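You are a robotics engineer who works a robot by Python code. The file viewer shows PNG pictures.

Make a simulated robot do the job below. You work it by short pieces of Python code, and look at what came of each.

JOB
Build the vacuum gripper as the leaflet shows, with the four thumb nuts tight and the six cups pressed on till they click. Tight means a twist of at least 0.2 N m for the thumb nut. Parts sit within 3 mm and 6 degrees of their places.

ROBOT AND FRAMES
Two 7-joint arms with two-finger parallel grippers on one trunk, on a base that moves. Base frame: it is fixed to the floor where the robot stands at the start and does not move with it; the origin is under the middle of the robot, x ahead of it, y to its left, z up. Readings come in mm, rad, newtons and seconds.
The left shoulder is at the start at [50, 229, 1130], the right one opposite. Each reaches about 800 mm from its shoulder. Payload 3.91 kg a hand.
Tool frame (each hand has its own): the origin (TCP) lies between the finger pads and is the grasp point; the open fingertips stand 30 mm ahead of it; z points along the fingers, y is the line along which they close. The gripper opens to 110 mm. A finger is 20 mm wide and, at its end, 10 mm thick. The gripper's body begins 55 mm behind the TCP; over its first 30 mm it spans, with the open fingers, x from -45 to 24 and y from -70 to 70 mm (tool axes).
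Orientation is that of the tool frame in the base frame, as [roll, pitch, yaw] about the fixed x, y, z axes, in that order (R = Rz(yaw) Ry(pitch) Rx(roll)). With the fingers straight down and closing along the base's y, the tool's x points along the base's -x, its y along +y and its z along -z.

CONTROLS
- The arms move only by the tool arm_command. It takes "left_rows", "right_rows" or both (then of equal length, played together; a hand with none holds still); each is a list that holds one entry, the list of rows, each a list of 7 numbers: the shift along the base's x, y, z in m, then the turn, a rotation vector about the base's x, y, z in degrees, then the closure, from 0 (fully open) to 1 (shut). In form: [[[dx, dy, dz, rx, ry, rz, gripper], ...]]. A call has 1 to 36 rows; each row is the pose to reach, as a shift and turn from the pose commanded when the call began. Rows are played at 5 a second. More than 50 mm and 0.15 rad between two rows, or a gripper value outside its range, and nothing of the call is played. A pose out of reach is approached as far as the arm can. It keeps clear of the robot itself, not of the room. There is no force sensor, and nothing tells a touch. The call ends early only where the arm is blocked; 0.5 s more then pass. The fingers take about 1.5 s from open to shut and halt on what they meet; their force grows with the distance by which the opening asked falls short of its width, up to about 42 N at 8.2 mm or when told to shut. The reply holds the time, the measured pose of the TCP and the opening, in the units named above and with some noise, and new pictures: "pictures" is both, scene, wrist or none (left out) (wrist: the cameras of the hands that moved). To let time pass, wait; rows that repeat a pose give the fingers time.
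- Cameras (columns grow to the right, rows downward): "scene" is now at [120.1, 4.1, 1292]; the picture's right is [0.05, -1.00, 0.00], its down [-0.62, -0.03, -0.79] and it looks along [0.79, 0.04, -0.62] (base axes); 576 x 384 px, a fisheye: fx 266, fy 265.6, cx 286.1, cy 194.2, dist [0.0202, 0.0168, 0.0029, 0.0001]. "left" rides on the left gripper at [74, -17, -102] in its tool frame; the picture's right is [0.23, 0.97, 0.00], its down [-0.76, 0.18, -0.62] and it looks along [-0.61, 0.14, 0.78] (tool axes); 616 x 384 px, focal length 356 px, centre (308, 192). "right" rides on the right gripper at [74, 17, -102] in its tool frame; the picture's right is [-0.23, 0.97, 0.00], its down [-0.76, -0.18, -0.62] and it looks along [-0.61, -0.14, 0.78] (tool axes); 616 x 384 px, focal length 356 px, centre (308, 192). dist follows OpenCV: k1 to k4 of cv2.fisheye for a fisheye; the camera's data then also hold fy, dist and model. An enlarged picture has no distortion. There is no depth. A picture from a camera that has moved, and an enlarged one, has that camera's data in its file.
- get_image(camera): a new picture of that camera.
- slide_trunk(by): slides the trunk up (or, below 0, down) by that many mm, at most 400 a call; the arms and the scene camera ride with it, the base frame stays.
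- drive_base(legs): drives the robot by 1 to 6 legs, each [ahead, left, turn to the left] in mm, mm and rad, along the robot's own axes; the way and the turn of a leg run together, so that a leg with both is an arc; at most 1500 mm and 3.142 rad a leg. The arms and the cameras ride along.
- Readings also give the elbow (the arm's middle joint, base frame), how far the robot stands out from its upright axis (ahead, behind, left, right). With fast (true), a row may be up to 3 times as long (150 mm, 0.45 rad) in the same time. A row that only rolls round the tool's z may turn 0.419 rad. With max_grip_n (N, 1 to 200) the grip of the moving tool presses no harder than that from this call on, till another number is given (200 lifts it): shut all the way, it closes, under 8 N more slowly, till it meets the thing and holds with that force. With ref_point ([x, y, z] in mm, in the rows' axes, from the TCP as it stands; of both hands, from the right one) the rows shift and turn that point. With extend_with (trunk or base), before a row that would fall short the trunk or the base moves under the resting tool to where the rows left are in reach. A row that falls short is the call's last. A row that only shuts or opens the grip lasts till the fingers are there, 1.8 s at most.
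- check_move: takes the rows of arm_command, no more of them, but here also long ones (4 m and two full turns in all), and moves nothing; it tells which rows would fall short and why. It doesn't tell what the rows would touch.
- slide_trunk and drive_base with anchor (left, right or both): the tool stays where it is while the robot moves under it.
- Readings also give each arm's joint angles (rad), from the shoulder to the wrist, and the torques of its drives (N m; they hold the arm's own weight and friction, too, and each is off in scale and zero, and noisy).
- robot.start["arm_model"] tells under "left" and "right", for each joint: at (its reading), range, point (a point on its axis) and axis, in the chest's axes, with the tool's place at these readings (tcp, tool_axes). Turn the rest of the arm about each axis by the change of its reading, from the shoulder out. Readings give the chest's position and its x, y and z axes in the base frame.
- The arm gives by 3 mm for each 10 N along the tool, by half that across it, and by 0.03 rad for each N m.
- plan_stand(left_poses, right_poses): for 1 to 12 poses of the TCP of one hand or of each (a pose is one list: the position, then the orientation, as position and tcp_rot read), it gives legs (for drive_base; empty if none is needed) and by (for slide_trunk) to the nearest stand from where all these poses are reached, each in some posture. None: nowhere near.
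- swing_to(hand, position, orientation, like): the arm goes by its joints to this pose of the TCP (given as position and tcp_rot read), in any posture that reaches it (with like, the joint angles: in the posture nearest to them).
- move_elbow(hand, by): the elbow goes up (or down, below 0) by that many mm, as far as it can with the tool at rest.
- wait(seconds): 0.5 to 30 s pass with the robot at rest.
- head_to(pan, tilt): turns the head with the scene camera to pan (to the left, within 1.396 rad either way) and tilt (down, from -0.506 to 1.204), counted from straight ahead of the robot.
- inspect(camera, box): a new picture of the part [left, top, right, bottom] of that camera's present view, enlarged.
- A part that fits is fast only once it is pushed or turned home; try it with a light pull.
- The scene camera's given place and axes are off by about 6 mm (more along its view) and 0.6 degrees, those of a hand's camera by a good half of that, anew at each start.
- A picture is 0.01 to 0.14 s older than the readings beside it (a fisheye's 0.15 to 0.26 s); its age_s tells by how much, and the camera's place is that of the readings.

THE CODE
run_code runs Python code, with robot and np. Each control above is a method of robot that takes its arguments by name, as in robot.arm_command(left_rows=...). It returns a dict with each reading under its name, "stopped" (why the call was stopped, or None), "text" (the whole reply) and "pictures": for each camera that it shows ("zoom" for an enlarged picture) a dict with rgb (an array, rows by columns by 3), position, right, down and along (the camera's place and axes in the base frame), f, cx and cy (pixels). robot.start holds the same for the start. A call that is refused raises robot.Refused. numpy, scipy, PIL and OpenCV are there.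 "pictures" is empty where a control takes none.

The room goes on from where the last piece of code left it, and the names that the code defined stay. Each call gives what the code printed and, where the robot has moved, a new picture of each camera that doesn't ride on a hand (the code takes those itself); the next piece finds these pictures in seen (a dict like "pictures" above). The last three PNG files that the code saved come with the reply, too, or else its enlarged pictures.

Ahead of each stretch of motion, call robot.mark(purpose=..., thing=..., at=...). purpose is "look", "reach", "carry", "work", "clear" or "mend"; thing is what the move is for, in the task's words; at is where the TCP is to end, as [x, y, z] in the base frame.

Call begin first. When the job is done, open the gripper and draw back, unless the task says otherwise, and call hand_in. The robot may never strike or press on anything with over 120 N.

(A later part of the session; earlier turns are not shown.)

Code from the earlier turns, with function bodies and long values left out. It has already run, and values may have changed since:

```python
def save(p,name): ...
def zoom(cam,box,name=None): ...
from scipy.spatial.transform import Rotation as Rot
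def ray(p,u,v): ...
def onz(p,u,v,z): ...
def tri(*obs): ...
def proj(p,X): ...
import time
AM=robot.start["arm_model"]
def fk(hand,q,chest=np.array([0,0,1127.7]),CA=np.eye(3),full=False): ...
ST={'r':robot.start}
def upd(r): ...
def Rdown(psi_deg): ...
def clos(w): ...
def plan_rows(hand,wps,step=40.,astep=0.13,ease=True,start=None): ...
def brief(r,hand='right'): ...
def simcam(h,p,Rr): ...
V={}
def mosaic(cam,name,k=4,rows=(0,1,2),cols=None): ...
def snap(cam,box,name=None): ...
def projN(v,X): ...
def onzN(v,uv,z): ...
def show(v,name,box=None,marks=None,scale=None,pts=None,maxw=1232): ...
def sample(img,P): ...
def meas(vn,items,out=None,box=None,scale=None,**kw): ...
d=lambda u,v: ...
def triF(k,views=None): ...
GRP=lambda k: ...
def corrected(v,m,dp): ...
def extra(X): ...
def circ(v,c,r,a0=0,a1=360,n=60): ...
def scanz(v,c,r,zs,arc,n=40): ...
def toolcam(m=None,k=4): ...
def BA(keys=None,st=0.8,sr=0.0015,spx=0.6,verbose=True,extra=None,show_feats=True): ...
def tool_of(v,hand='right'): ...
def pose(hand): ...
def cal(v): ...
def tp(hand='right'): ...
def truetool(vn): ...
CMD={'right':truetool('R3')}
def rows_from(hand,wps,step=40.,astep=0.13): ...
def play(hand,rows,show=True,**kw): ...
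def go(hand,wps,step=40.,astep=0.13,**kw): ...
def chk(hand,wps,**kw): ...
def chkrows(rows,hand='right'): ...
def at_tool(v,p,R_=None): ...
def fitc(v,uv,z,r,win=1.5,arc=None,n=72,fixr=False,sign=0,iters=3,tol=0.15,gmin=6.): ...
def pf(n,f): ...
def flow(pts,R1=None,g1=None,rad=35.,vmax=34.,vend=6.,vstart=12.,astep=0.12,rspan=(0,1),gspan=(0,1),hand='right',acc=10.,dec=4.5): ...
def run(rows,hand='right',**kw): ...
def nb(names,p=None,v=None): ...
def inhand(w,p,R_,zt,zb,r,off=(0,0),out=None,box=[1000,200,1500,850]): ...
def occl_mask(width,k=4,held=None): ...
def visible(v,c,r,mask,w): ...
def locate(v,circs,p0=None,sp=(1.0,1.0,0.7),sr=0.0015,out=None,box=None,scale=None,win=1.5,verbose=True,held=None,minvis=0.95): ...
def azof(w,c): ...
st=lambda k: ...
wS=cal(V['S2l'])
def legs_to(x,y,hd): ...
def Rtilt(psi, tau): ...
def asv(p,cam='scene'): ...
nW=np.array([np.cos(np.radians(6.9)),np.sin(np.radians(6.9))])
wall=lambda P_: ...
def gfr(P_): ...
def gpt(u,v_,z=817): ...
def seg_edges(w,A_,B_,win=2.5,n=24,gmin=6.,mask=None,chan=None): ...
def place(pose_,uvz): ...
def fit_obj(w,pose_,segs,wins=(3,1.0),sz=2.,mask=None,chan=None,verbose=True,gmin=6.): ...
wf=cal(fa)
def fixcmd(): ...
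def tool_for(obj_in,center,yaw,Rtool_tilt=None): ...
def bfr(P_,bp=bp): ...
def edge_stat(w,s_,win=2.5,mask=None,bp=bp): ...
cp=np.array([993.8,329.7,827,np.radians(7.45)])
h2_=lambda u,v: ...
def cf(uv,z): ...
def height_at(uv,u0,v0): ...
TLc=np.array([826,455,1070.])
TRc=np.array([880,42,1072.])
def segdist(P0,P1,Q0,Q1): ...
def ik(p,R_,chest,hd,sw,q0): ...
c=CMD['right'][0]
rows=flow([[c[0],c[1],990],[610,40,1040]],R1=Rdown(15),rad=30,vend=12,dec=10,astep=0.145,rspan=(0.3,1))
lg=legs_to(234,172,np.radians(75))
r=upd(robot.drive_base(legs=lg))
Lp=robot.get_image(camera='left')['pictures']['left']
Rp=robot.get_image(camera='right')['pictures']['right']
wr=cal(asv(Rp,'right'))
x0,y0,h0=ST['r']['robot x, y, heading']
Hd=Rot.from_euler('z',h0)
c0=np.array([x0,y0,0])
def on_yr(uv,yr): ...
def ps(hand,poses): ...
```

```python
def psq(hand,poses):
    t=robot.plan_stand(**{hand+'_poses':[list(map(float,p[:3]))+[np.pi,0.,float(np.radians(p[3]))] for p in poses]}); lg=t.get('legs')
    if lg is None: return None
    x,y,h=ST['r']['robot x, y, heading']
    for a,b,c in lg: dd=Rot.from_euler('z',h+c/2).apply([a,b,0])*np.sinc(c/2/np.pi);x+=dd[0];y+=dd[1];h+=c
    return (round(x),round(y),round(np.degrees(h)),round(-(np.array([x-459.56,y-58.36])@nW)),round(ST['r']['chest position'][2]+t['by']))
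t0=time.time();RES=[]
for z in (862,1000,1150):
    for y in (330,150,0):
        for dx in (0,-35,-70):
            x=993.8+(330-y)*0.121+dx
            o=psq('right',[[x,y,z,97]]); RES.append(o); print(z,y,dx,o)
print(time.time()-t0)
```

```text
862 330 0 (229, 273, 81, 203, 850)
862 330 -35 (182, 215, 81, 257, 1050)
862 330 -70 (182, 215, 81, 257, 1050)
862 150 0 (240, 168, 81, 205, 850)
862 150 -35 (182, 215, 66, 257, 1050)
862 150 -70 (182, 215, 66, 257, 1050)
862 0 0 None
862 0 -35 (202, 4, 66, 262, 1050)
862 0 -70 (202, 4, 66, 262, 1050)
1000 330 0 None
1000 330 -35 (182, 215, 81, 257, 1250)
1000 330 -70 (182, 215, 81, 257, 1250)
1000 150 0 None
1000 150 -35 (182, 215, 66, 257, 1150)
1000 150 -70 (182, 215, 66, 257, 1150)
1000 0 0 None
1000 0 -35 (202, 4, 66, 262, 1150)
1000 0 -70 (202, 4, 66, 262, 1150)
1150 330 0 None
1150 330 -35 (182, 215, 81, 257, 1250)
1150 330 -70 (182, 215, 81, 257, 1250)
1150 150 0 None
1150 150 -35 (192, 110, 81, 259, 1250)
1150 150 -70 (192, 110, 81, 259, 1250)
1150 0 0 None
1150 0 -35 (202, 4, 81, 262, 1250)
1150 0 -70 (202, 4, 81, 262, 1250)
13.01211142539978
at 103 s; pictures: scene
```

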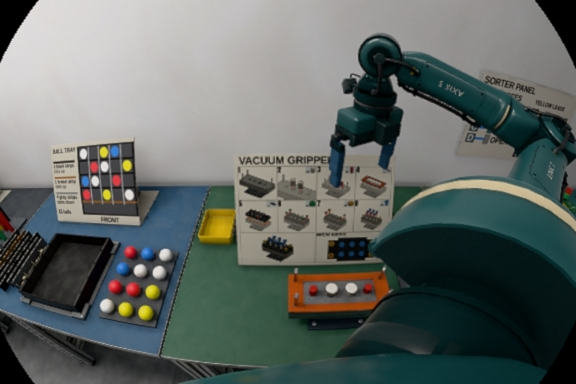

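```python
lim=np.array(AM['right']['range'])
CW=np.array([993.8,329.7]);nW3=np.r_[nW,0];aW=np.array([-nW[1],nW[0]])
def stand_for(dist,rel,az):
    hd=np.radians(rel+6.9);sh=Rot.from_euler('z',hd).apply([50,-229,0])[:2]
    Dn=(CW-[459.56,58.36])@nW+dist-sh@nW
    S_=CW-nW*Dn-aW*Dn*np.tan(np.radians(az-6.9)); return S_-sh,hd
for dist in (205,215,230,245):
  for rel in (75,88):
    c_,hd=stand_for(dist,rel,13)
    for cz in (1200,1250,1283):
        q0=np.array([1.0,1.4,-1.4,0.8,-1.5,1.3,-2.6]);out=[]
        for sw in (90,60,45,30,15):
            q,El,Wr,Ld,er=ik([993.8,329.7,863],Rdown(187.45),np.r_[c_,cz],hd,np.radians(sw),q0);q0=q
            ok=np.all(q>lim[:,0]+.03)&np.all(q<lim[:,1]-.03)&(er<1)
            out.append('%d:%.0f%s'%(sw,segdist(El,Wr,TLc,TRc)-42,'' if ok else 'x'))
        print(dist,rel,c_.round(),cz,'L %.0f'%Ld,out,q)
```

```text
205 75 [237. 192.] 1200 L 557 ['90:-18', '60:16x', '45:28x', '30:36x', '15:41x'] [-4.02  1.26  2.73  0.98 -0.35  0.83 -2.87]
205 75 [237. 192.] 1250 L 572 ['90:-5', '60:23', '45:33', '30:39x', '15:43x'] [ 1.78  1.3  -3.1   0.85 -0.34  0.8  -2.89]
205 75 [237. 192.] 1283 L 584 ['90:3', '60:25', '45:33', '30:39', '15:42x'] [ 1.37  1.29 -2.7   0.73 -0.33  0.81 -2.91]
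205 88 [243. 139.] 1200 L 560 ['90:-18', '60:15', '45:27', '30:34', '15:39'] [-0.11  1.76 -1.2   0.96 -0.34  0.84 -2.88]
205 88 [243. 139.] 1250 L 575 ['90:-5', '60:21', '45:31x', '30:37x', '15:41'] [-0.76  1.63 -0.57  0.82 -0.34  0.82 -2.9 ]
205 88 [243. 139.] 1283 L 587 ['90:2', '60:23', '45:31', '30:36', '15:39'] [ 0.65  1.48 -1.98  0.69 -0.33  0.83 -2.92]
215 75 [227. 189.] 1200 L 566 ['90:-19', '60:12', '45:23', '30:31', '15:35'] [-0.98  1.87 -0.31  0.9  -0.33  0.87 -2.89]
215 75 [227. 189.] 1250 L 581 ['90:-6', '60:18', '45:27', '30:33x', '15:36x'] [ 1.63  1.3  -2.95  0.76 -0.33  0.86 -2.91]
215 75 [227. 189.] 1283 L 593 ['90:1', '60:19', '45:26', '30:31', '15:34x'] [ 1.22  1.26 -2.56  0.62 -0.32  0.87 -2.94]
215 88 [234. 136.] 1200 L 570 ['90:-19', '60:10', '45:21', '30:29', '15:33'] [-0.2   1.73 -1.11  0.87 -0.33  0.88 -2.9 ]
215 88 [234. 136.] 1250 L 585 ['90:-7', '60:16', '45:24', '30:30', '15:34x'] [-1.56  1.62  0.23  0.72 -0.32  0.87 -2.92]
215 88 [234. 136.] 1283 L 597 ['90:1', '60:17', '45:23', '30:28', '15:30'] [ 0.51  1.43 -1.84  0.57 -0.31  0.9  -2.95]
230 75 [212. 186.] 1200 L 581 ['90:-20', '60:5', '45:14', '30:21x', '15:25x'] [ 1.95  1.28 -3.25  0.76 -0.32  0.94 -2.92]
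230 75 [212. 186.] 1250 L 596 ['90:-8', '60:9', '45:16', '30:21', '15:24x'] [ 1.37  1.27 -2.7   0.59 -0.31  0.95 -2.95]
230 75 [212. 186.] 1283 L 607 ['90:-1', '60:8', '45:11', '30:14', '15:15x'] [ 0.96  1.19 -2.32  0.36 -0.29  1.01 -2.99]
230 88 [219. 133.] 1200 L 584 ['90:-20', '60:3', '45:12', '30:18', '15:22'] [-0.5   1.68 -0.81  0.73 -0.31  0.96 -2.93]
230 88 [219. 133.] 1250 L 599 ['90:-8', '60:7', '45:13', '30:17', '15:20'] [ 0.74  1.46 -2.06  0.53 -0.3   0.97 -2.96]
230 88 [219. 133.] 1283 L 611 ['90:-1', '60:2', '45:4', '30:5x', '15:5x'] [ 0.37  1.27 -1.7   0.23 -0.28  1.07 -3.01]
245 75 [198. 183.] 1200 L 596 ['90:-21', '60:-4', '45:3', '30:8x', '15:11x'] [ 1.67  1.27 -2.98  0.59 -0.3   1.04 -2.96]
245 75 [198. 183.] 1250 L 610 ['90:-10', '60:-5', '45:-2', '30:-1', '15:-0x'] [ 1.01  1.18 -2.37  0.27 -0.28  1.11 -3.01]
245 75 [198. 183.] 1283 L 621 ['90:-3x', '60:-3x', '45:-3x', '30:-3x', '15:-3x'] [ 0.83  1.1  -2.36  0.14 -0.1   1.1  -3.04]
245 88 [204. 130.] 1200 L 599 ['90:-22x', '60:-6x', '45:0x', '30:5x', '15:7x'] [ 4.79  1.65 -6.1   0.53 -0.29  1.06 -2.97]
245 88 [204. 130.] 1250 L 613 ['90:-10x', '60:-10x', '45:-10x', '30:-10x', '15:-10x'] [ 0.4   1.28 -1.61  0.13 -0.39  1.18 -3.02]
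245 88 [204. 130.] 1283 L 625 ['90:-3x', '60:-3x', '45:-3x', '30:-3x', '15:-3x'] [ 0.4   1.23 -1.94  0.14 -0.06  1.09 -3.04]
at 103 s; pictures: none, as the robot has not moved
```

```python
def legs_path(pts):
    x0,y0,h0=ST['r']['robot x, y, heading'];out=[]
    for x,y,hd in pts:
        th=hd-h0;dsp=Rot.from_euler('z',-h0-th/2).apply([x-x0,y-y0,0])/np.sinc(th/2/np.pi)
        out.append([float(dsp[0]),float(dsp[1]),float(th)]);x0,y0,h0=x,y,hd
    return out
c_,hd=stand_for(211,88,13); c1=c_-nW*58
lg=legs_path([(c1[0],c1[1],hd),(c_[0],c_[1],hd)]);print(c_,lg)
r=upd(robot.drive_base(legs=lg)); print(r['text']); fixcmd()
x,y,h=r['robot x, y, heading'];print('edge dist',-(np.array([x-459.56,y-58.36])@nW),-(np.array(r['chest position'][:2])-[459.56,58.36])@nW)
```

```text
[237.46 137.4 ] [[-83.78440278642712, -24.00208078429329, 0.7743174601426189], [2.024170808745033, -57.964667967107545, 0.0]]
t: 106.9
left_position: [-79.2, 412.7, 1220.0]
left_tcp_rot: [-2.233, -0.031, -1.476]
left_width: 110.0
left_joint angles: [1.531, 1.689, -1.229, 2.082, -0.588, 1.436, -2.653]
left_joint torques: [5.27, 1.3, 3.65, -0.42, 0.51, -0.28, -0.01]
left_elbow: [-303.4, 122.9, 1254.5]
right_position: [637.1, 461.4, 1159.4]
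right_tcp_rot: [3.141, -0.009, 1.407]
right_width: 110.0
right_joint angles: [1.182, 1.77, -0.866, 2.171, -1.328, 1.787, 0.712]
right_joint torques: [3.6, 4.29, 7.49, -1.89, -0.04, -0.11, -0.09]
right_elbow: [768.6, 198.1, 1279.7]
trunk travel left (down, up): [-469.0, 34.0]
robot x, y, heading: [233.8, 139.4, 1.669]
stands out: [377.0, 295.0, 598.0, 600.0]
chest position: [238.8, 138.9, 1248.8]
chest axes: [[-0.0929, 0.9957, 0.0001], [-0.9957, -0.0929, 0.0004], [0.0004, -0.0001, 1.0]]
head pan, tilt: [-0.749, 0.7]
cmd reset [ 636.37  461.39 1158.86] [-180.      0.     80.54]
edge dist 214.3890080948318 209.4852898046019
at 107 s; pictures: scene
```

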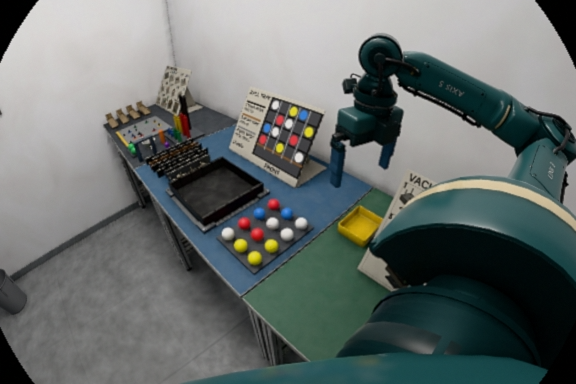

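```python
rows=flow([[850,345,1165]],R1=Rdown(187.45),vend=12,dec=10,astep=0.145)
r=run(rows)
v=mosaic('right','C1'); w=at_tool(v,0.5*(CMD['right'][0]+tool_of(v)[0]))
outl=np.array([place(cp,(u,v_,0))[0] for u in (-48,48) for v_ in np.arange(-116,117,8)])
show(v,'a.png',[0,0,2464,1152],pts=[projN(w,outl),projN(w,np.linspace(TLc,TRc,60))])
```

```text
14 every row is in reach
t 110.2 stopped None right [ 848.9  344.1 1166.9] rpy deg [ 179.97   -0.4  -172.4 ] w 110.0
   q [ 1.28  2.22 -1.15  1.73 -1.36  1.73 -2.04] tau [-1.84  4.24  8.41 -1.79  0.01  0.03 -0.09] elbow [735.3, 75.4, 1307.6] chest z 1247.9
   cmd [ 850.  345. 1165.]
at 110 s; pictures: scene, a.png
```

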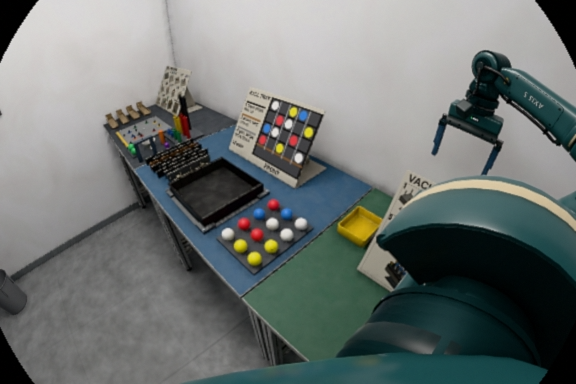

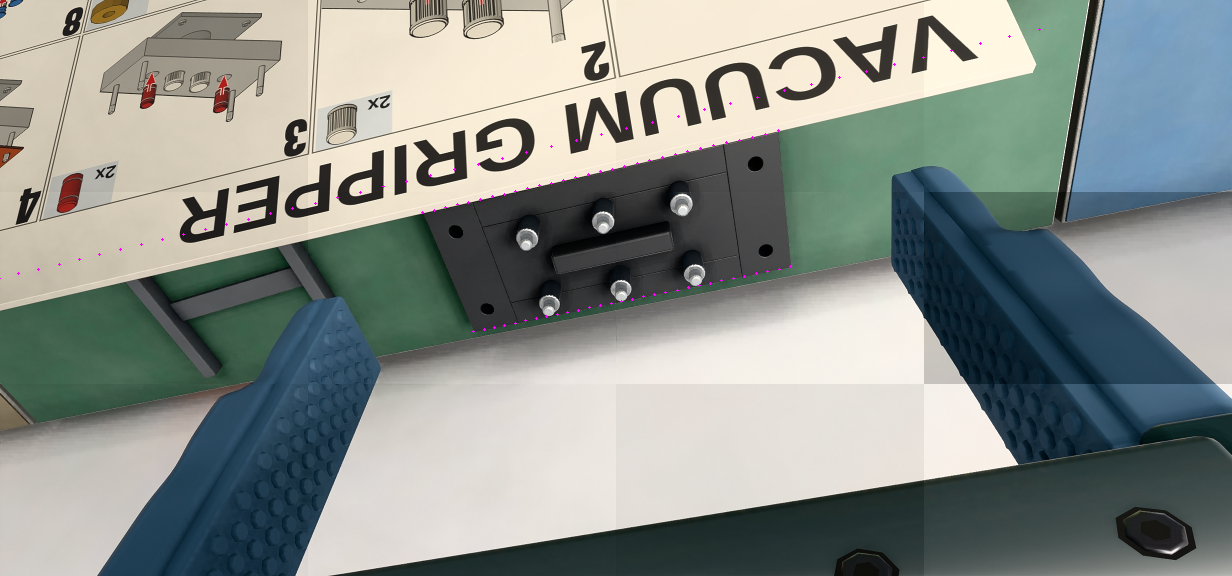

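```python
wC=w
TL2,e2=tri((wC,*d(1036,71)),(cal(V['S4l']),139,152),(wS,103/1.5,277/1.5));print(TL2,e2)
print(onzN(wC,[d(1036,71),d(780,130),d(420,213),d(0,311)],TL2[2]))
hs={}
for k,uv in (('FL',d(755,164)),('BL',d(765,250)),('FR',d(456,232)),('BR',d(487,309))):
    f=fitc(wC,uv,827,4.8,win=1.5,gmin=2); hs[k]=f['c']; print(k,f['c'],f['r'],f['inl'],bfr(f['c'],cp))
print(np.mean(list(hs.values()),0),np.linalg.norm(hs['FL']-hs['FR']),np.linalg.norm(hs['BL']-hs['BR']),np.linalg.norm(hs['FL']-hs['BL']))
```

```text
[ 838.27  458.37 1063.94] [1.5, 0.5, 1.8]
[[ 837.95  460.   1063.94]
 [ 846.77  392.62 1063.94]
 [ 860.75  285.82 1063.94]
 [ 880.37  138.94 1063.94]]
FL [950.52 425.11 827.  ] 4.824835303799741 1.0 [[-30.55 100.21 827.  ]]
BL [1011.98  433.22  827.  ] 4.8008272173844135 1.0 [[ 31.45 100.29 827.  ]]
FR [976.75 226.84 827.  ] 4.799228450619609 1.0 [[-30.24 -99.78 827.  ]]
BR [1038.32  234.93  827.  ] 4.807448216509464 0.9861111111111112 [[ 31.86 -99.74 827.  ]]
[994.39 330.03 827.  ] 199.9932363476896 200.03083894263463 61.999003037235084
at 110 s; pictures: none, as the robot has not moved
```

```python
TLc=np.array([838,460,1064.]);TRc=np.array([893.3,42,1064.]);cp=np.array([994.39,330.03,827,np.radians(7.5)])
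Rt4=tool_of(V['G4'])[1];pt4=np.array([1015,-3.42,902.5])
def on_tool_y(wv,uv,yy,pt,Rt):
    o,dv=ray(wv,*uv);o=Rt.inv().apply(o-pt);dv=Rt.inv().apply(dv);return (o+dv*(yy-o[1])/dv[1]).round()
print('TCP tip check',on_tool_y(wf,(140/2,957/2),-52,pt4,Rt4))
for nm,uv in (('outer',(422,668)),('bottom',(373,707)),('top',(395,630)),('inner',(345,668)),('ring R',(285,620)),('ring L',(118,620)),('box L',(92,700))):
    print(nm,on_tool_y(wf,(uv[0]/2,uv[1]/2),20 if 'ring' not in nm else 0,pt4,Rt4))
show(V['S4f'],'a.png',[30,180,260,490],scale=4)
```

```text
TCP tip check [ 38. -52. 107.]
outer [  97.   20. -114.]
bottom [ 83.  20. -94.]
top [  80.   20. -131.]
inner [  65.   20. -112.]
ring R [  39.    0. -125.]
ring L [ -35.    0. -121.]
box L [-42.  20. -90.]
at 110 s; pictures: a.png
```

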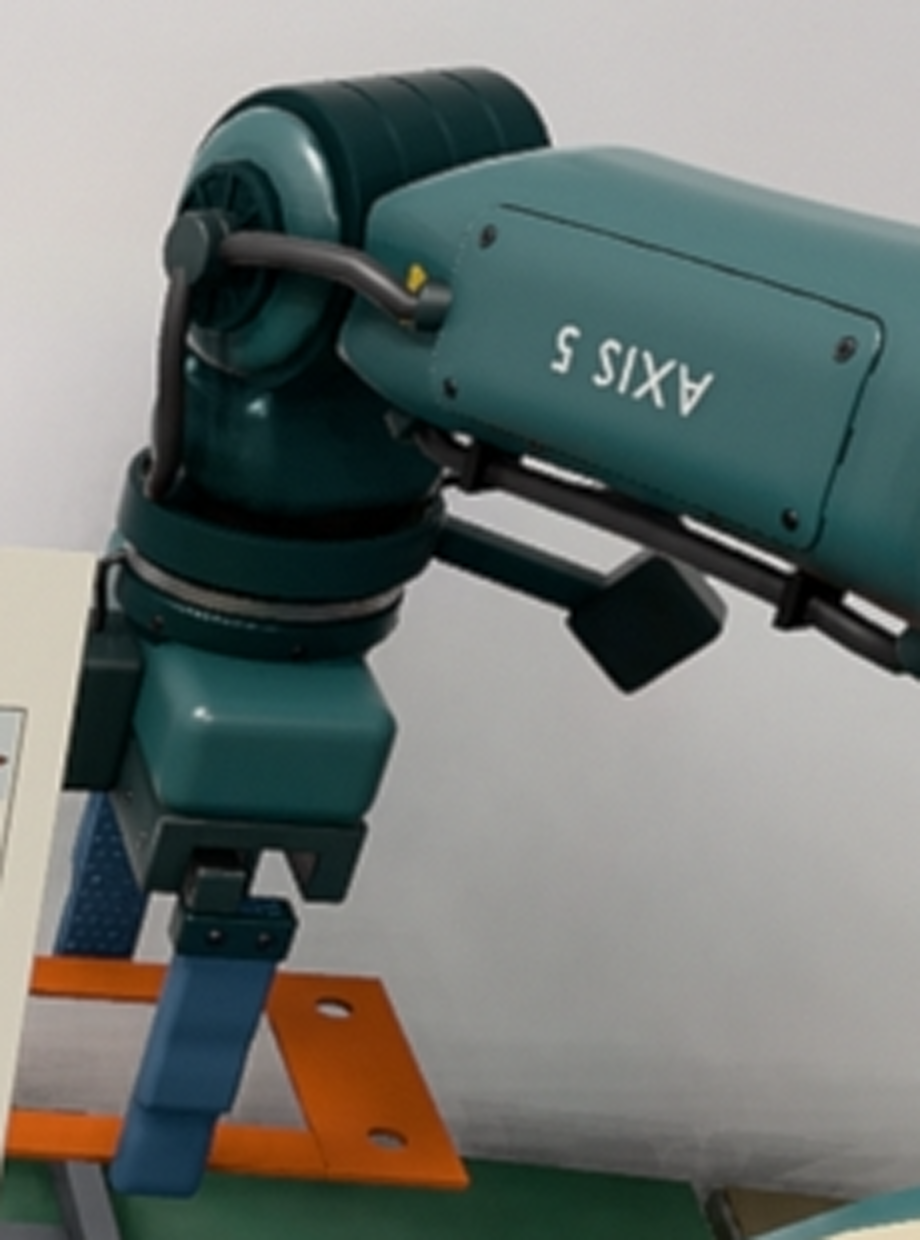

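```python
def clear_now():
    rd=ST['r'];pf_,Rf_,J,_=fk('right',rd['right_joint angles'],np.array(rd['chest position']),np.array(rd['chest axes']).T,full=True)
    sh=J[1];El,Wr=J[3],J[5];dv=(Wr-sh)/np.linalg.norm(Wr-sh);up=np.array([0,0,1.])-dv*dv[2];up/=np.linalg.norm(up);rt=np.cross(dv,up)
    sw=np.degrees(np.arctan2((El-sh)@rt,(El-sh)@up))
    print('   fk tcp',pf_,'L %.0f'%np.linalg.norm(Wr-sh),'swivel %.0f'%sw,'clear %.0f'%(segdist(El,Wr,TLc,TRc)-42)); return sw
clear_now()
rows=flow([[992,330,1165],[992,330,1010]],R1=Rdown(187.5),rad=45,vmax=26,vend=8,dec=6)
r=run(rows); clear_now()
def predict(z,sws=(90,75,60,45,30,15)):
    rd=ST['r'];ch=np.array(rd['chest position']);hd=np.arctan2(rd['chest axes'][0][1],rd['chest axes'][0][0]);q0=np.array(rd['right_joint angles'])
    for sw in sws:
        q,El,Wr,Ld,er=ik([994.4,330,z],Rdown(187.5),ch,hd,np.radians(sw),q0);q0=q
        print('  z',z,'sw',sw,'L %.0f'%Ld,q,'elbow',El.round(),'clear %.0f'%(segdist(El,Wr,TLc,TRc)-42),'err %.1f'%er)
predict(1010);predict(920);predict(863)
```

```text
fk tcp [ 849.4   344.69 1166.25] L 426 swivel 90 clear 236
13 every row is in reach
t 113.2 stopped None right [ 992.   330.9 1011.8] rpy deg [ 179.97   -0.4  -172.52] w 110.0
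   q [ 1.32  1.94 -1.68  1.06 -1.32  1.32 -2.53] tau [-0.36  4.85  6.99 -2.39  0.11 -0.12 -0.15] elbow [767.7, 146.6, 1272.5] chest z 1249.8
   cmd [ 992.  330. 1010.]
   fk tcp [ 990.64  330.02 1010.58] L 546 swivel 70 clear 126
  z 1010 sw 90 L 549 [ 1.78  1.96 -1.81  1.04 -1.62  1.49 -2.52] elbow [ 763.  140. 1224.] clear 107 err 0.0
  z 1010 sw 75 L 549 [ 1.44  1.94 -1.72  1.04 -1.39  1.36 -2.53] elbow [ 765.  145. 1259.] clear 122 err 0.0
  z 1010 sw 60 L 549 [ 1.08  1.93 -1.61  1.04 -1.15  1.23 -2.57] elbow [ 765.  159. 1291.] clear 133 err 0.0
  z 1010 sw 45 L 549 [ 0.71  1.93 -1.49  1.04 -0.9   1.12 -2.64] elbow [ 763.  180. 1319.] clear 140 err 0.0
  z 1010 sw 30 L 549 [ 0.36  1.95 -1.39  1.04 -0.62  1.03 -2.75] elbow [ 758.  208. 1340.] clear 144 err 0.0
  z 1010 sw 15 L 549 [ 0.02  1.97 -1.31  1.04 -0.32  0.97 -2.89] elbow [ 752.  240. 1354.] clear 146 err 0.0
  z 920 sw 90 L 564 [ 2.17  1.97 -2.25  0.92 -1.69  1.35 -2.57] elbow [ 759.  156. 1179.] clear 38 err 0.0
  z 920 sw 75 L 564 [ 1.93  1.9  -2.25  0.92 -1.45  1.23 -2.57] elbow [ 765.  162. 1208.] clear 51 err 0.0
  z 920 sw 60 L 564 [ 1.61  1.83 -2.19  0.92 -1.21  1.12 -2.6 ] elbow [ 769.  175. 1236.] clear 62 err 0.0
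  z 920 sw 45 L 564 [ 1.18  1.77 -2.    0.92 -0.94  1.01 -2.66] elbow [ 771.  195. 1259.] clear 70 err 0.0
  z 920 sw 30 L 564 [ 0.58  1.74 -1.64  0.92 -0.65  0.93 -2.77] elbow [ 770.  219. 1277.] clear 75 err 0.0
  z 920 sw 15 L 564 [-0.07  1.76 -1.25  0.92 -0.33  0.87 -2.9 ] elbow [ 767.  248. 1289.] clear 78 err 0.0
  z 863 sw 90 L 581 [ 2.47  1.99 -2.55  0.76 -1.71  1.25 -2.64] elbow [ 753.  178. 1150.] clear -4 err 0.0
  z 863 sw 75 L 581 [ 2.33  1.9  -2.67  0.76 -1.46  1.15 -2.64] elbow [ 761.  183. 1173.] clear 8 err 0.0
  z 863 sw 60 L 581 [ 2.2   1.82 -2.79  0.76 -1.21  1.06 -2.67] elbow [ 766.  194. 1194.] clear 18 err 0.0
  z 863 sw 45 L 581 [ 2.06  1.72 -2.89  0.76 -0.94  0.97 -2.72] elbow [ 770.  211. 1213.] clear 26 err 0.0
  z 863 sw 30 L 581 [ 1.85  1.63 -2.93  0.76 -0.64  0.9  -2.81] elbow [ 770.  231. 1227.] clear 31 err 0.0
  z 863 sw 15 L 581 [ 2.08  1.53 -3.41  0.76 -0.33  0.85 -2.92] elbow [ 768.  254. 1236.] clear 34 err 0.0
at 113 s; pictures: scene
```

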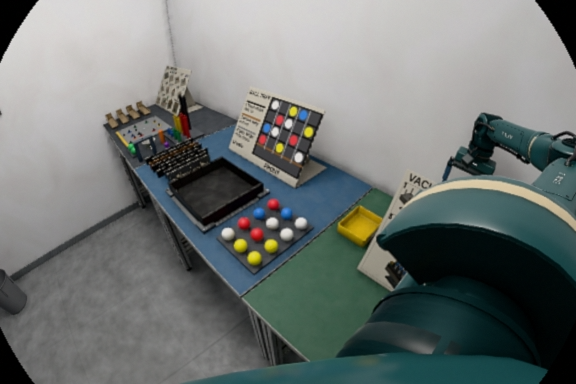

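```python
def simik(q,path,R_,ch,hd,Wt=np.ones(7)):
    CA=Rot.from_euler('z',hd).as_matrix();q=np.array(q,float);out=[]
    for P_ in path:
        for it in range(3):
            pp,RR,J,Ax=fk('right',q,ch,CA,True)
            Jm=np.vstack([np.cross(Ax,pp-J).T/1000,Ax.T]);e=np.r_[(P_-pp)/1000,Rot.from_matrix(R_.as_matrix()@RR.T).as_rotvec()]
            W=np.diag(1/Wt);q=q+W@Jm.T@np.linalg.solve(Jm@W@Jm.T+1e-7*np.eye(6),e)
        out.append(q.copy())
    return np.array(out)
rd=ST['r'];ch=np.array(rd['chest position']);hd=np.arctan2(rd['chest axes'][0][1],rd['chest axes'][0][0]);CA=Rot.from_euler('z',hd).as_matrix()
def rep(q):
    pp,RR,J,_=fk('right',q,ch,CA,True);return '%s elbow %s clear %.0f'%(q,J[3].round(),segdist(J[3],J[5],TLc,TRc)-42)
path=np.r_[np.linspace([850,345,1165],[970,332,1165],30),np.linspace([970,332,1165],[992,330,1130],10),np.linspace([992,330,1130],[992,330,1010],30)]
print('check',rep(simik(V['C1']['read']['right_joint angles'],path,Rdown(187.5),ch,hd)[-1]),'actual',rd['right_joint angles'])
path=np.linspace([992,330,1010],[994.4,330,863],60)
q0=np.array(rd['right_joint angles'])
for sw in (70,55,45,35,28):
    q0,El,*_=ik([992,330,1010],Rdown(187.5),ch,hd,np.radians(sw),q0)
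    Q=simik(q0,path,Rdown(187.5),ch,hd);print(sw,'elbow z %.0f'%El[2]);print('   ',rep(Q[36]));print('   ',rep(Q[-1]))
```

```text
check [ 1.34  1.94 -1.69  1.06 -1.33  1.32 -2.53] elbow [ 765.  146. 1269.] clear 125 actual [1.321, 1.941, -1.682, 1.061, -1.316, 1.325, -2.527]
70 elbow z 1271
    [ 1.42  1.81 -2.11  0.93 -1.09  1.06 -2.62] elbow [ 771.  183. 1248.] clear 66
    [ 1.47  1.59 -2.66  0.76 -0.51  0.88 -2.85] elbow [ 770.  241. 1232.] clear 33
55 elbow z 1303
    [ 1.01  1.76 -1.9   0.93 -0.86  0.98 -2.69] elbow [ 771.  201. 1266.] clear 72
    [ 0.97  1.58 -2.18  0.76 -0.47  0.87 -2.87] elbow [ 770.  243. 1233.] clear 33
45 elbow z 1321
    [ 0.75  1.75 -1.75  0.93 -0.74  0.95 -2.73] elbow [ 771.  211. 1274.] clear 74
    [ 0.71  1.58 -1.93  0.76 -0.46  0.87 -2.87] elbow [ 770.  244. 1233.] clear 33
35 elbow z 1336
    [ 0.5   1.75 -1.59  0.93 -0.62  0.92 -2.77] elbow [ 770.  222. 1280.] clear 76
    [ 0.47  1.58 -1.7   0.76 -0.46  0.87 -2.87] elbow [ 769.  245. 1233.] clear 33
28 elbow z 1345
    [ 0.32  1.75 -1.48  0.93 -0.54  0.9  -2.81] elbow [ 769.  229. 1284.] clear 77
    [ 0.31  1.58 -1.54  0.76 -0.45  0.87 -2.87] elbow [ 769.  245. 1233.] clear 34
at 113 s; pictures: none, as the robot has not moved
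```

```python
r=upd(robot.move_elbow(hand='right',by=35)); brief(r); clear_now()
r=run(flow([[994.4,330,905]],vmax=24,vend=8,dec=6,g1=clos(100))); clear_now()
v=mosaic('right','C2'); w=at_tool(v,CMD['right'][0])
outl=np.array([place(cp,(u,v_,0))[0] for u in (-48,48) for v_ in np.arange(-116,117,8)]+[place(cp,(u,v_,18))[0] for u in (-7,7) for v_ in np.arange(-40,41,4)])
show(v,'a.png',[0,0,2464,1152],pts=[projN(w,outl)])
```

```text
t 114.4 stopped None right [ 992.1  330.9 1011.9] rpy deg [ 179.97   -0.4  -172.52] w 110.0
   q [ 1.02  1.93 -1.59  1.06 -1.11  1.22 -2.57] tau [ 0.09  9.86  6.73 -2.89 -0.07  0.04 -0.09] elbow [765.4, 159.4, 1298.5] chest z 1251.5
   fk tcp [ 991.88  330.61 1011.18] L 547 swivel 58 clear 136
6 every row is in reach
t 116.3 stopped None right [993.7 331.7 905.7] rpy deg [ 179.97   -0.52 -172.52] w 100.2
   q [ 1.06  1.72 -2.01  0.89 -0.8   0.96 -2.72] tau [ 0.21  9.48  5.2  -3.8  -0.07 -0.07 -0.03] elbow [772.4, 209.9, 1257.6] chest z 1251.6
   cmd [994.4 330.  905. ]
   fk tcp [993.84 331.05 905.95] L 568 swivel 38 clear 63
at 116 s; pictures: scene, a.png
```

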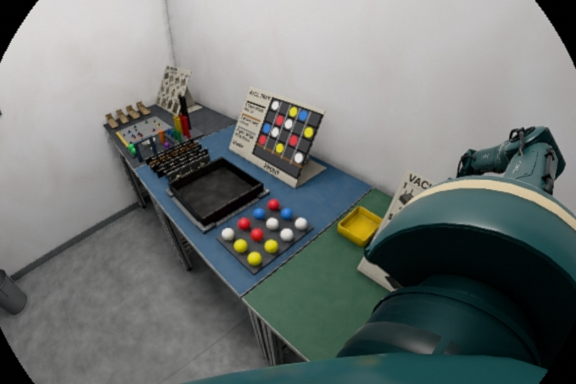

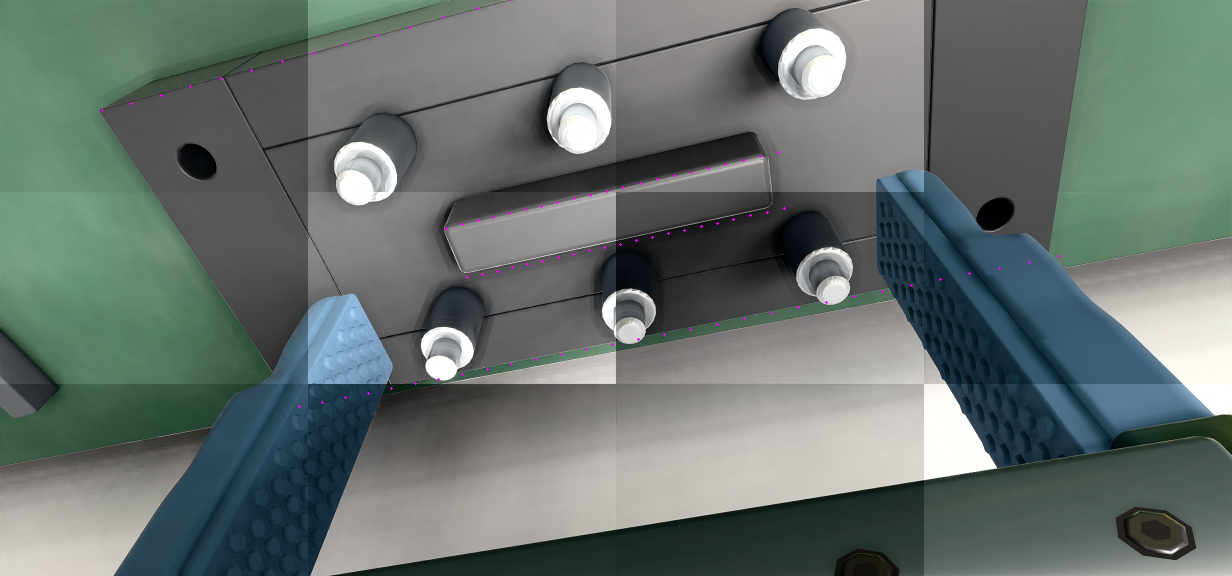

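```python
for z in (825,826,827):
    a=fitc(w,d(197,161),z,4.8,win=1.2,gmin=3);b=fitc(w,d(995,214),z,4.8,win=1.2,gmin=3)
    print(z,a['c'],b['c'],'r',round(a['r'],2),round(b['r'],2),'diag',np.linalg.norm(a['c']-b['c']).round(2),'(209.39)')
from scipy.optimize import brentq
def diag(z): return np.linalg.norm(onzN(w,a['uv'],z)-onzN(w,b['uv'],z))-209.39
zc=brentq(diag,820,834);A_,B_=onzN(w,a['uv'],zc)[0],onzN(w,b['uv'],zc)[0]
ang=np.arctan2(*(B_-A_)[[1,0]])-np.arctan2(200,62)
cp2=np.r_[(A_+B_)/2,ang];print(cp2[:3],np.degrees(ang))
print('front edge',edge_stat(w,[(-48,-110,0),(-48,-10,0)],bp=cp2,win=1.5),'right',edge_stat(w,[(-44,-116,0),(20,-116,0)],bp=cp2),'left',edge_stat(w,[(-20,116,0),(30,116,0)],bp=cp2))
tips={'FR':(356,188),'FM':(579,131),'FL':(822,76),'BR':(441,367),'BM':(629,331),'BL':(833,290)}
for dz in (30,31,32):
    print(dz,[bfr(onzN(w,d(*uv),zc+dz),cp2)[0,:2].round(1).tolist() for uv in tips.values()])
print('rib top corners',bfr(onzN(w,[d(446,229),d(764,157),d(465,272),d(771,206)],zc+18),cp2))
show(w,'a.png',[1000,80,1760,720],scale=1.6)
```

```text
825 [977.05 224.31 825.  ] [1013.18  431.63  825.  ] r 4.78 4.82 diag 210.45 (209.39)
826 [976.74 224.94 826.  ] [1012.67  431.11  826.  ] r 4.76 4.79 diag 209.28 (209.39)
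827 [976.43 225.57 827.  ] [1012.15  430.58  827.  ] r 4.73 4.76 diag 208.1 (209.39)
[994.74 328.02 825.9 ] 7.338031045109949
front edge (22, -47.93, 'slope deg 0.31') right (24, -115.72, 'slope deg -0.31') left (22, 115.65, 'slope deg -0.05')
30 [[-24.8, -49.8], [-25.5, 0.6], [-24.9, 50.3], [25.0, -50.0], [25.4, -0.1], [25.2, 50.2]]
31 [[-25.1, -49.3], [-25.8, 0.7], [-25.2, 50.1], [24.4, -49.5], [24.7, 0.0], [24.5, 50.0]]
32 [[-25.4, -48.8], [-26.2, 0.9], [-25.6, 49.9], [23.7, -49.1], [24.0, 0.2], [23.9, 49.7]]
rib top corners [[ -6.27 -38.61 843.9 ]
 [ -6.3   38.9  843.9 ]
 [  6.   -38.31 843.9 ]
 [  6.05  39.29 843.9 ]]
at 116 s; pictures: a.png
```

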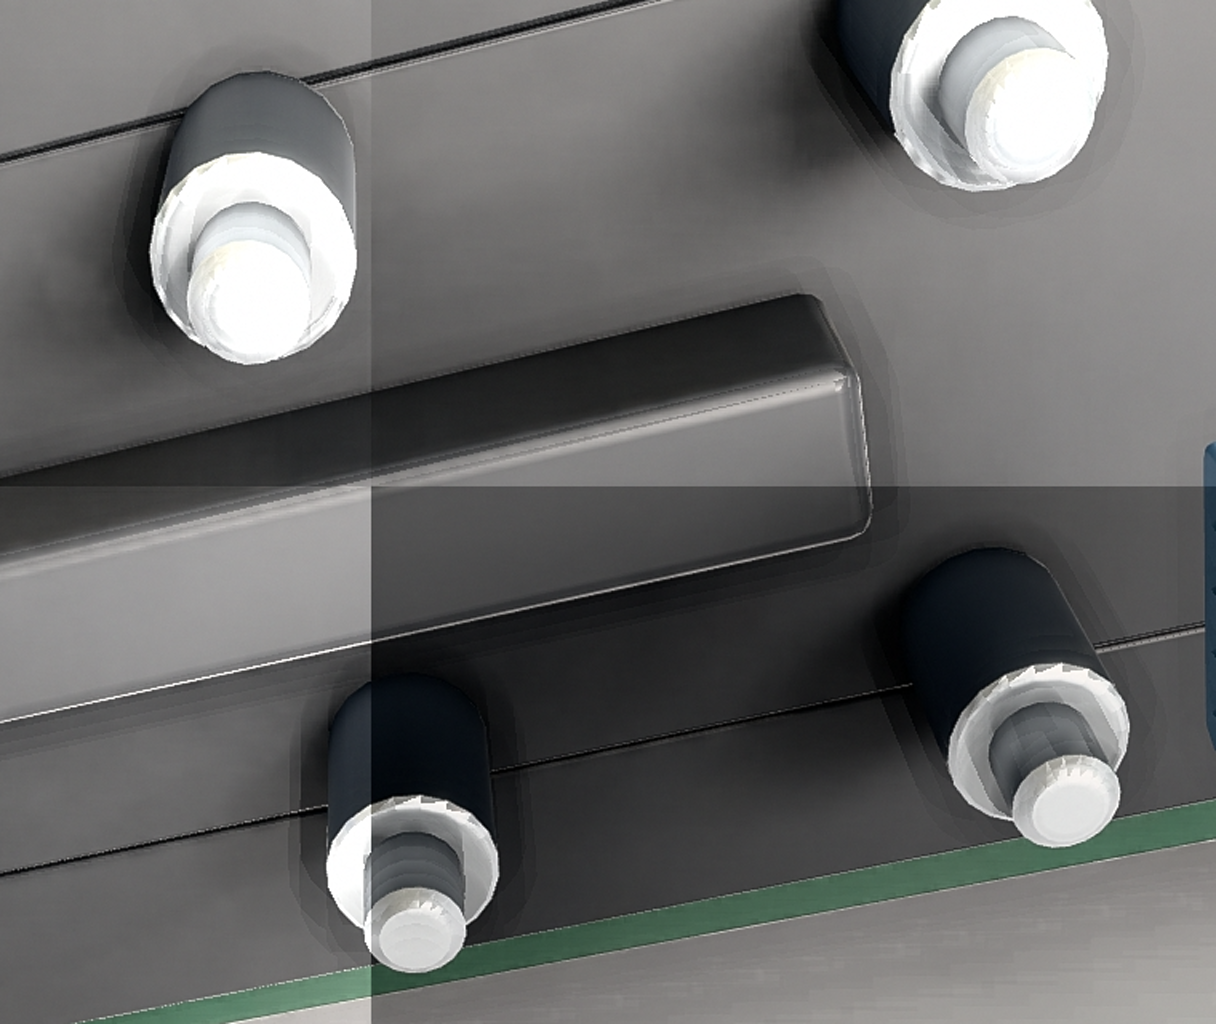

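```python
T=np.array([cp2[0],cp2[1],859.6])
r=go('right',[dict(p=T+[0,0,30],n=2),dict(p=T,step=7.6)]); clear_now()
assert not r['stopped']
r=play('right',[[0,0,0,0,0,0,1.0]],max_grip_n=200); clear_now()
v=mosaic('right','C3'); w=at_tool(v,CMD['right'][0])
outl=np.array([place(cp2,(u,v_,0))[0] for u in (-48,48) for v_ in np.arange(-116,117,8)]+[place(cp2,(u,v_,0))[0] for u in (-31,31) for v_ in (-100,100)])
show(v,'a.png',[0,0,2464,1152],pts=[projN(w,outl)])
```

```text
t 118.0 stopped None right [994.6 329.1 861.2] rpy deg [ 179.97   -0.4  -172.52] w 100.2
   q [ 0.99  1.56 -2.24  0.74 -0.42  0.87 -2.89] tau [ 1.1   9.83  3.3  -4.86  0.06  0.08 -0.11] elbow [769.8, 246.8, 1232.3] chest z 1251.6
   cmd [994.74 328.02 859.6 ]
   fk tcp [995.01 329.25 861.31] L 583 swivel 19 clear 33
t 119.1 stopped None right [994.5 329.2 861.1] rpy deg [ 179.97   -0.4  -172.52] w 79.8
   q [ 0.99  1.56 -2.24  0.74 -0.42  0.87 -2.89] tau [ 1.65  9.99  3.47 -4.9   0.05  0.12 -0.07] elbow [769.8, 246.8, 1232.3] chest z 1251.6
   cmd [994.74 328.02 859.6 ]
   fk tcp [995.01 329.31 861.29] L 583 swivel 19 clear 33
at 119 s; pictures: scene, a.png
```

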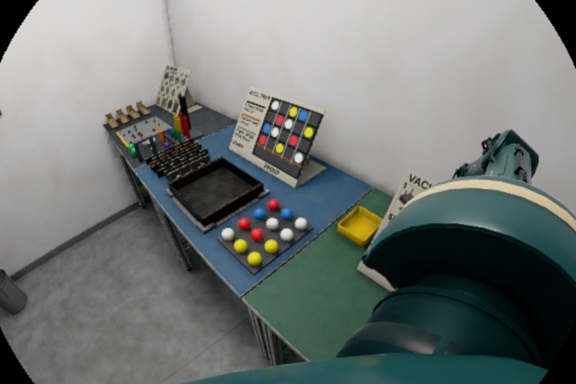

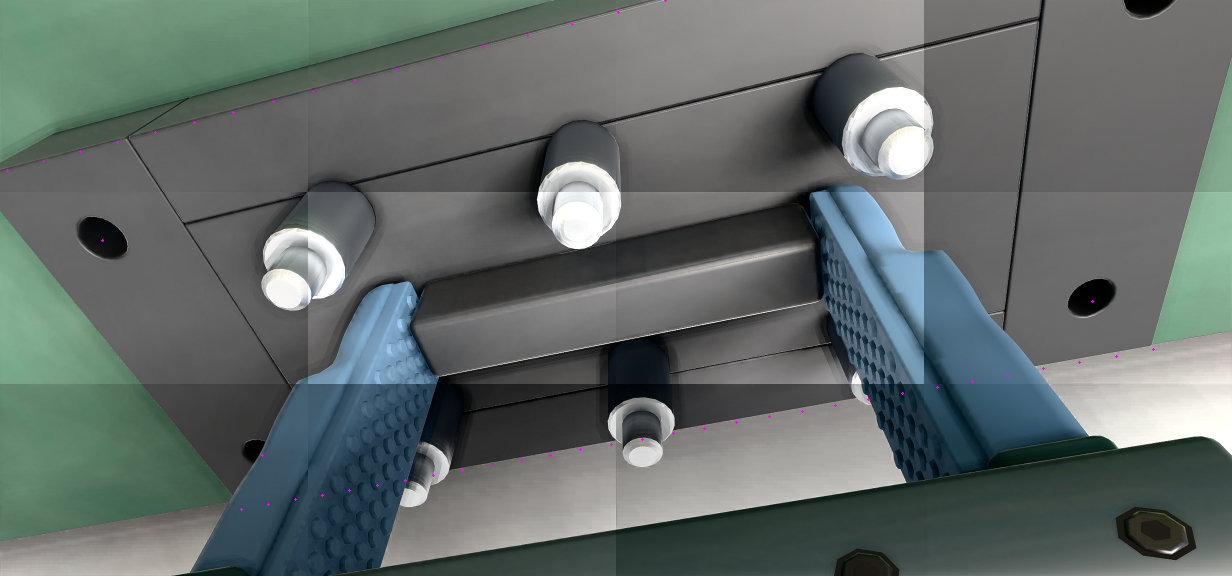

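```python
def cover_fit(w,cpg,verbose=True):
    a=fitc(w,place(cpg,(-31,-100,0))[0],cpg[2],4.8,win=1.8,gmin=3);b=fitc(w,place(cpg,(31,100,0))[0],cpg[2],4.8,win=1.8,gmin=3)
    zc=brentq(lambda z:np.linalg.norm(onzN(w,a['uv'],z)-onzN(w,b['uv'],z))-209.39,cpg[2]-15,cpg[2]+15)
    A_,B_=onzN(w,a['uv'],zc)[0],onzN(w,b['uv'],zc)[0]
    o=np.r_[(A_+B_)/2,np.arctan2(*(B_-A_)[[1,0]])-np.arctan2(200,62)]
    if verbose: print('cover',o[:3],'yaw %.2f'%np.degrees(o[3]),'r %.2f %.2f inl %.2f %.2f'%(a['r'],b['r'],a['inl'],b['inl']),'uv',a['uv'],b['uv'],'front edge',edge_stat(w,[(-48,-110,0),(-48,5,0)],bp=o,win=1.5),'back',edge_stat(w,[(48,-35,0),(48,112,0)],bp=o,win=1.5,mask=occl_mask(80)))
    return o
cp3=cover_fit(w,cp2); pC=CMD['right'][0].copy();RC=tool_of(V['C3'])[1]
C_in=(RC.inv().apply(cp3[:3]-pC),RC.inv()*Rot.from_euler('z',cp3[3]));print(C_in[0],C_in[1].as_euler('xyz',degrees=True))
print('thickness',scanz if False else bfr(onzN(w,d(57,132),cp3[2]-24),cp3))
robot.mark(purpose="carry",thing="cover",at=[591,171,939])
r=go('right',[dict(p=pC+[-1,0,12],n=2),dict(p=pC+[-3,0,48],step=18)]); clear_now()
v=mosaic('right','C4'); w=at_tool(v,CMD['right'][0])
cp4=cover_fit(w,cp3+np.r_[CMD['right'][0]-pC,0]); print('moved in hand',cp4[:3]-cp3[:3]-(CMD['right'][0]-pC))
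show(v,'a.png',[0,0,2464,1152])
```

```text
cover [994.32 327.79 825.4 ] yaw 7.45 r 4.74 4.74 inl 0.96 0.99 uv [204.28 477.05] [2182.18  595.16] front edge (23, -48.06, 'slope deg 0.25') back (16, 47.81, 'slope deg -0.17')
[ 0.21 -0.16 34.21] [-179.98    0.41 -179.93]
thickness [[ -48.27 -113.74  801.4 ]]
t 120.5 stopped None right [991.4 328.9 909.1] rpy deg [ 179.97   -0.52 -172.52] w 79.8
   q [ 1.04  1.74 -1.97  0.92 -0.82  0.96 -2.71] tau [ 0.99 10.11  5.41 -4.92  0.08 -0.08 -0.11] elbow [772.3, 205.5, 1261.3] chest z 1251.6
   cmd [991.74 328.02 907.6 ]
   fk tcp [992.36 328.54 910.15] L 565 swivel 39 clear 66
cover [991.2  327.82 873.43] yaw 7.50 r 4.75 4.81 inl 0.96 1.00 uv [204.14 476.71] [2182.89  594.8 ] front edge (23, -48.04, 'slope deg 0.23') back (16, 47.77, 'slope deg -0.12')
moved in hand [-0.12  0.03  0.04]
at 121 s; pictures: scene, a.png
```

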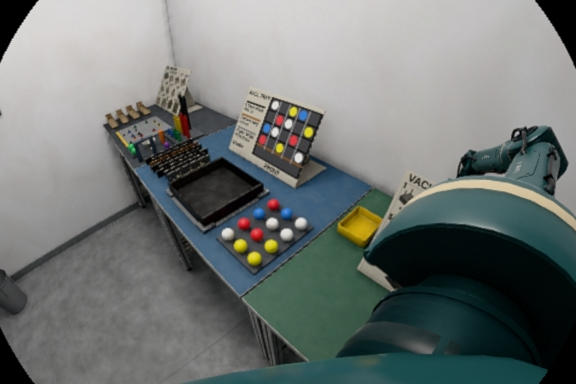

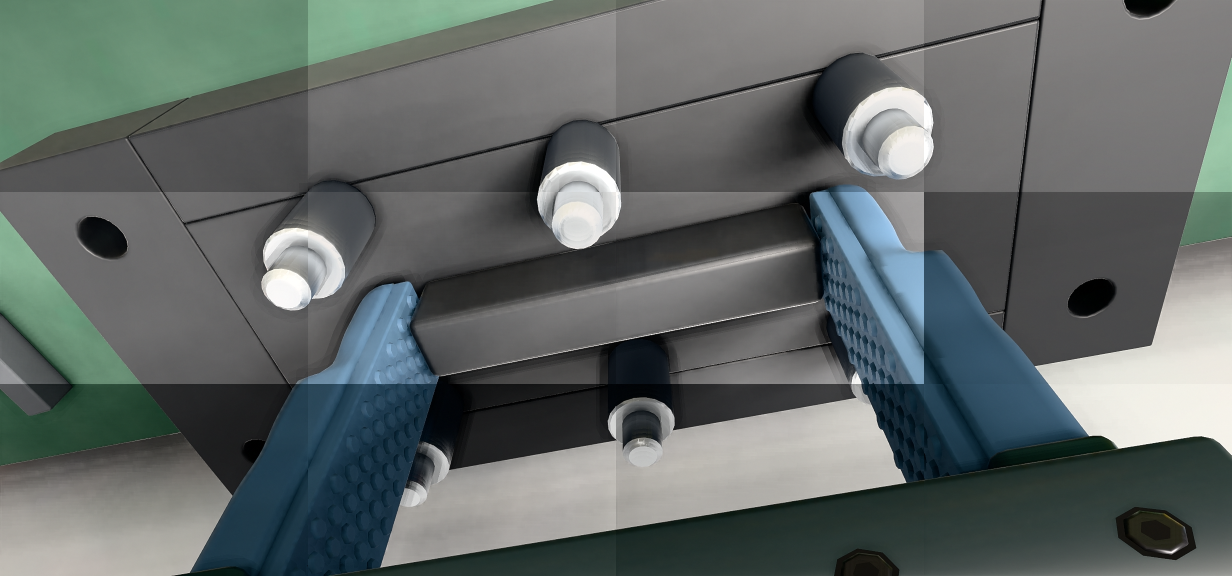

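```python
r=run(flow([[991,328,1168],[785,335,1168]],rad=40,vmax=30,vend=10,dec=8)); clear_now()
x0,y0,h0=ST['r']['robot x, y, heading']
lg=legs_path([(x0-44,y0+15,h0),(150,262,np.radians(30))]);print(lg)
r=upd(robot.drive_base(legs=lg,anchor='right')); print(r['text']); fixcmd()
v=mosaic('right','C5'); w=at_tool(v,CMD['right'][0]); show(v,'a.png',[0,0,2464,1152])
```

```text
17 every row is in reach
t 124.3 stopped None right [ 784.9  335.5 1168.6] rpy deg [ 179.97   -0.4  -172.52] w 79.8
   q [ 1.02  2.42 -1.07  2.   -1.15  1.5  -1.94] tau [-1.78  6.93  8.49 -3.68  0.09  0.05 -0.12] elbow [692.5, 48.7, 1374.2] chest z 1249.0
   cmd [ 785.  335. 1168.]
   fk tcp [ 783.82  335.81 1169.55] L 364 swivel 73 clear 261
[[19.24174817067663, 42.31731474628633, 0.0], [81.78952942039201, 89.65237575236603, -1.1454012244017013]]
t: 129.2
left_position: [-32.5, 550.4, 1220.6]
left_tcp_rot: [-2.233, -0.033, -1.833]
left_width: 110.0
left_joint angles: [1.531, 1.688, -1.227, 2.082, -0.588, 1.438, -2.651]
left_joint torques: [5.0, 0.8, 3.77, -1.31, 0.48, -0.23, 0.02]
left_elbow: [-343.7, 355.3, 1255.7]
right_position: [785.8, 335.6, 1169.7]
right_tcp_rot: [-3.141, -0.009, -3.013]
right_width: 79.8
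right_joint angles: [0.705, 1.857, -0.572, 1.705, -1.328, 1.695, -1.986]
right_joint torques: [4.87, 10.99, 9.75, -2.41, 0.02, 0.01, -0.1]
right_elbow: [681.5, 53.4, 1318.1]
trunk travel left (down, up): [-469.0, 34.0]
robot x, y, heading: [166.8, 182.7, 1.309]
stands out: [371.0, 295.0, 598.0, 603.0]
chest position: [167.9, 182.6, 1248.3]
chest axes: [[0.2607, 0.9654, -0.0005], [-0.9654, 0.2607, 0.0005], [0.0006, 0.0004, 1.0]]
head pan, tilt: [-0.749, 0.7]
cut short: leg 2
cmd reset [ 785.17  335.05 1168.35] [ 180.      0.   -172.61]
at 129 s; pictures: scene, a.png
```

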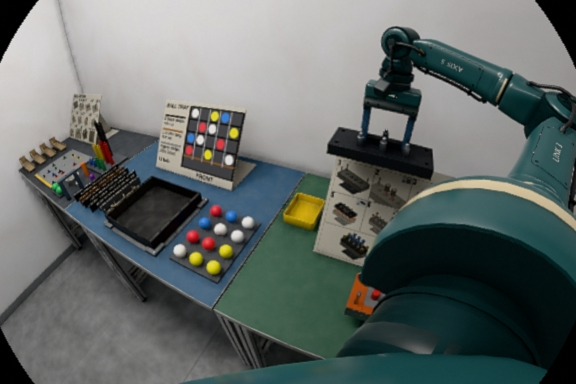

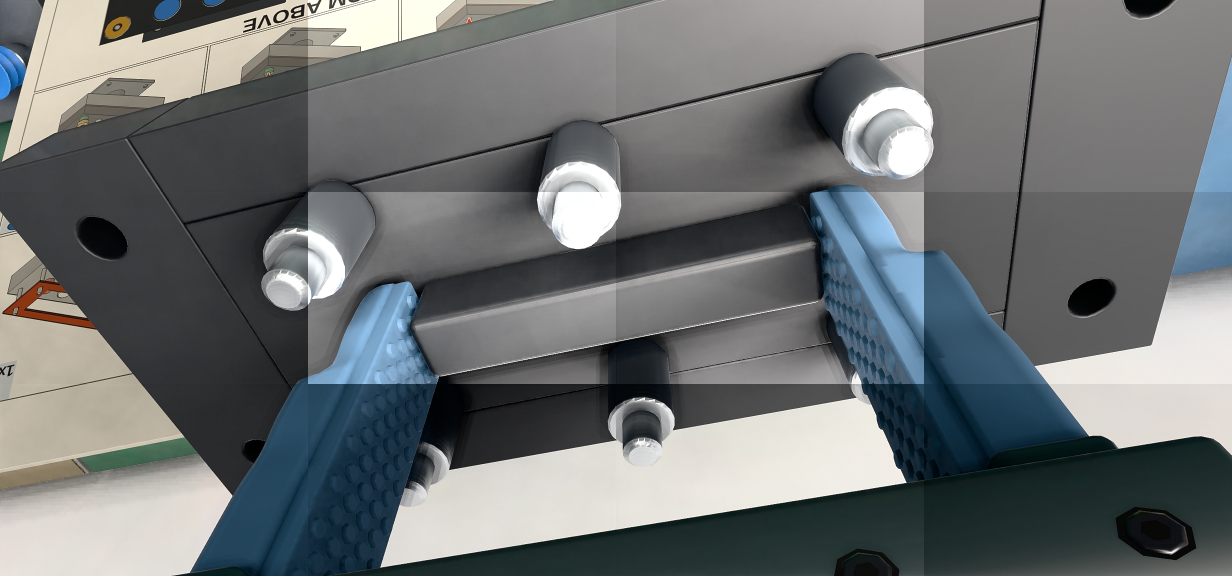

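```python
x0,y0,h0=ST['r']['robot x, y, heading']; tx,ty,th=150,262,np.radians(30)
loc=Rot.from_euler('z',-th).apply([600-tx,150-ty,0]); pre=Rot.from_euler('z',h0).apply(loc)+[x0,y0,1070]
rows=flow([[700,365,1160],pre],R1=Rdown(186.9+np.degrees(h0-th)),rad=50,vmax=30,vend=10,dec=8,rspan=(0.15,1)); print(pre)
r=run(rows)
r=upd(robot.drive_base(legs=legs_path([(tx,ty,th)]))); print(r['text']); fixcmd()
```

```text
[ 564.19  421.7  1070.  ]
11 every row is in reach
t 131.9 stopped None right [ 562.2  421.3 1070.8] rpy deg [ 179.68   -0.4  -128.29] w 79.8
   q [ 0.67  1.26 -0.52  2.25 -1.65  1.85 -1.9 ] tau [ 8.05  7.82  8.68 -0.23  0.12 -0.15 -0.09] elbow [705.2, 171.4, 1178.0] chest z 1248.3
   cmd [ 564.19  421.7  1070.  ]
t: 134.5
left_position: [266.3, 663.1, 1221.1]
left_tcp_rot: [-2.233, -0.033, -2.611]
left_width: 110.0
left_joint angles: [1.531, 1.688, -1.227, 2.082, -0.588, 1.438, -2.649]
left_joint torques: [5.13, 0.8, 3.68, -0.43, 0.53, -0.35, -0.03]
left_elbow: [-91.6, 743.4, 1259.0]
right_position: [602.6, 155.0, 1071.1]
right_tcp_rot: [-3.139, -0.011, -3.019]
right_width: 79.8
right_joint angles: [0.681, 1.251, -0.529, 2.241, -1.649, 1.868, -1.895]
right_joint torques: [8.84, 7.14, 8.43, -0.03, 0.0, -0.06, -0.06]
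right_elbow: [526.0, -124.1, 1176.2]
trunk travel left (down, up): [-469.0, 34.0]
robot x, y, heading: [150.6, 264.0, 0.526]
stands out: [386.0, 295.0, 598.0, 592.0]
chest position: [150.6, 260.4, 1248.1]
chest axes: [[0.8641, 0.5034, 0.0], [-0.5034, 0.8641, 0.0001], [0.0001, -0.0001, 1.0]]
head pan, tilt: [-0.749, 0.7]
cmd reset [ 602.24  154.78 1070.15] [ 180.      0.   -172.82]
at 134 s; pictures: scene
```

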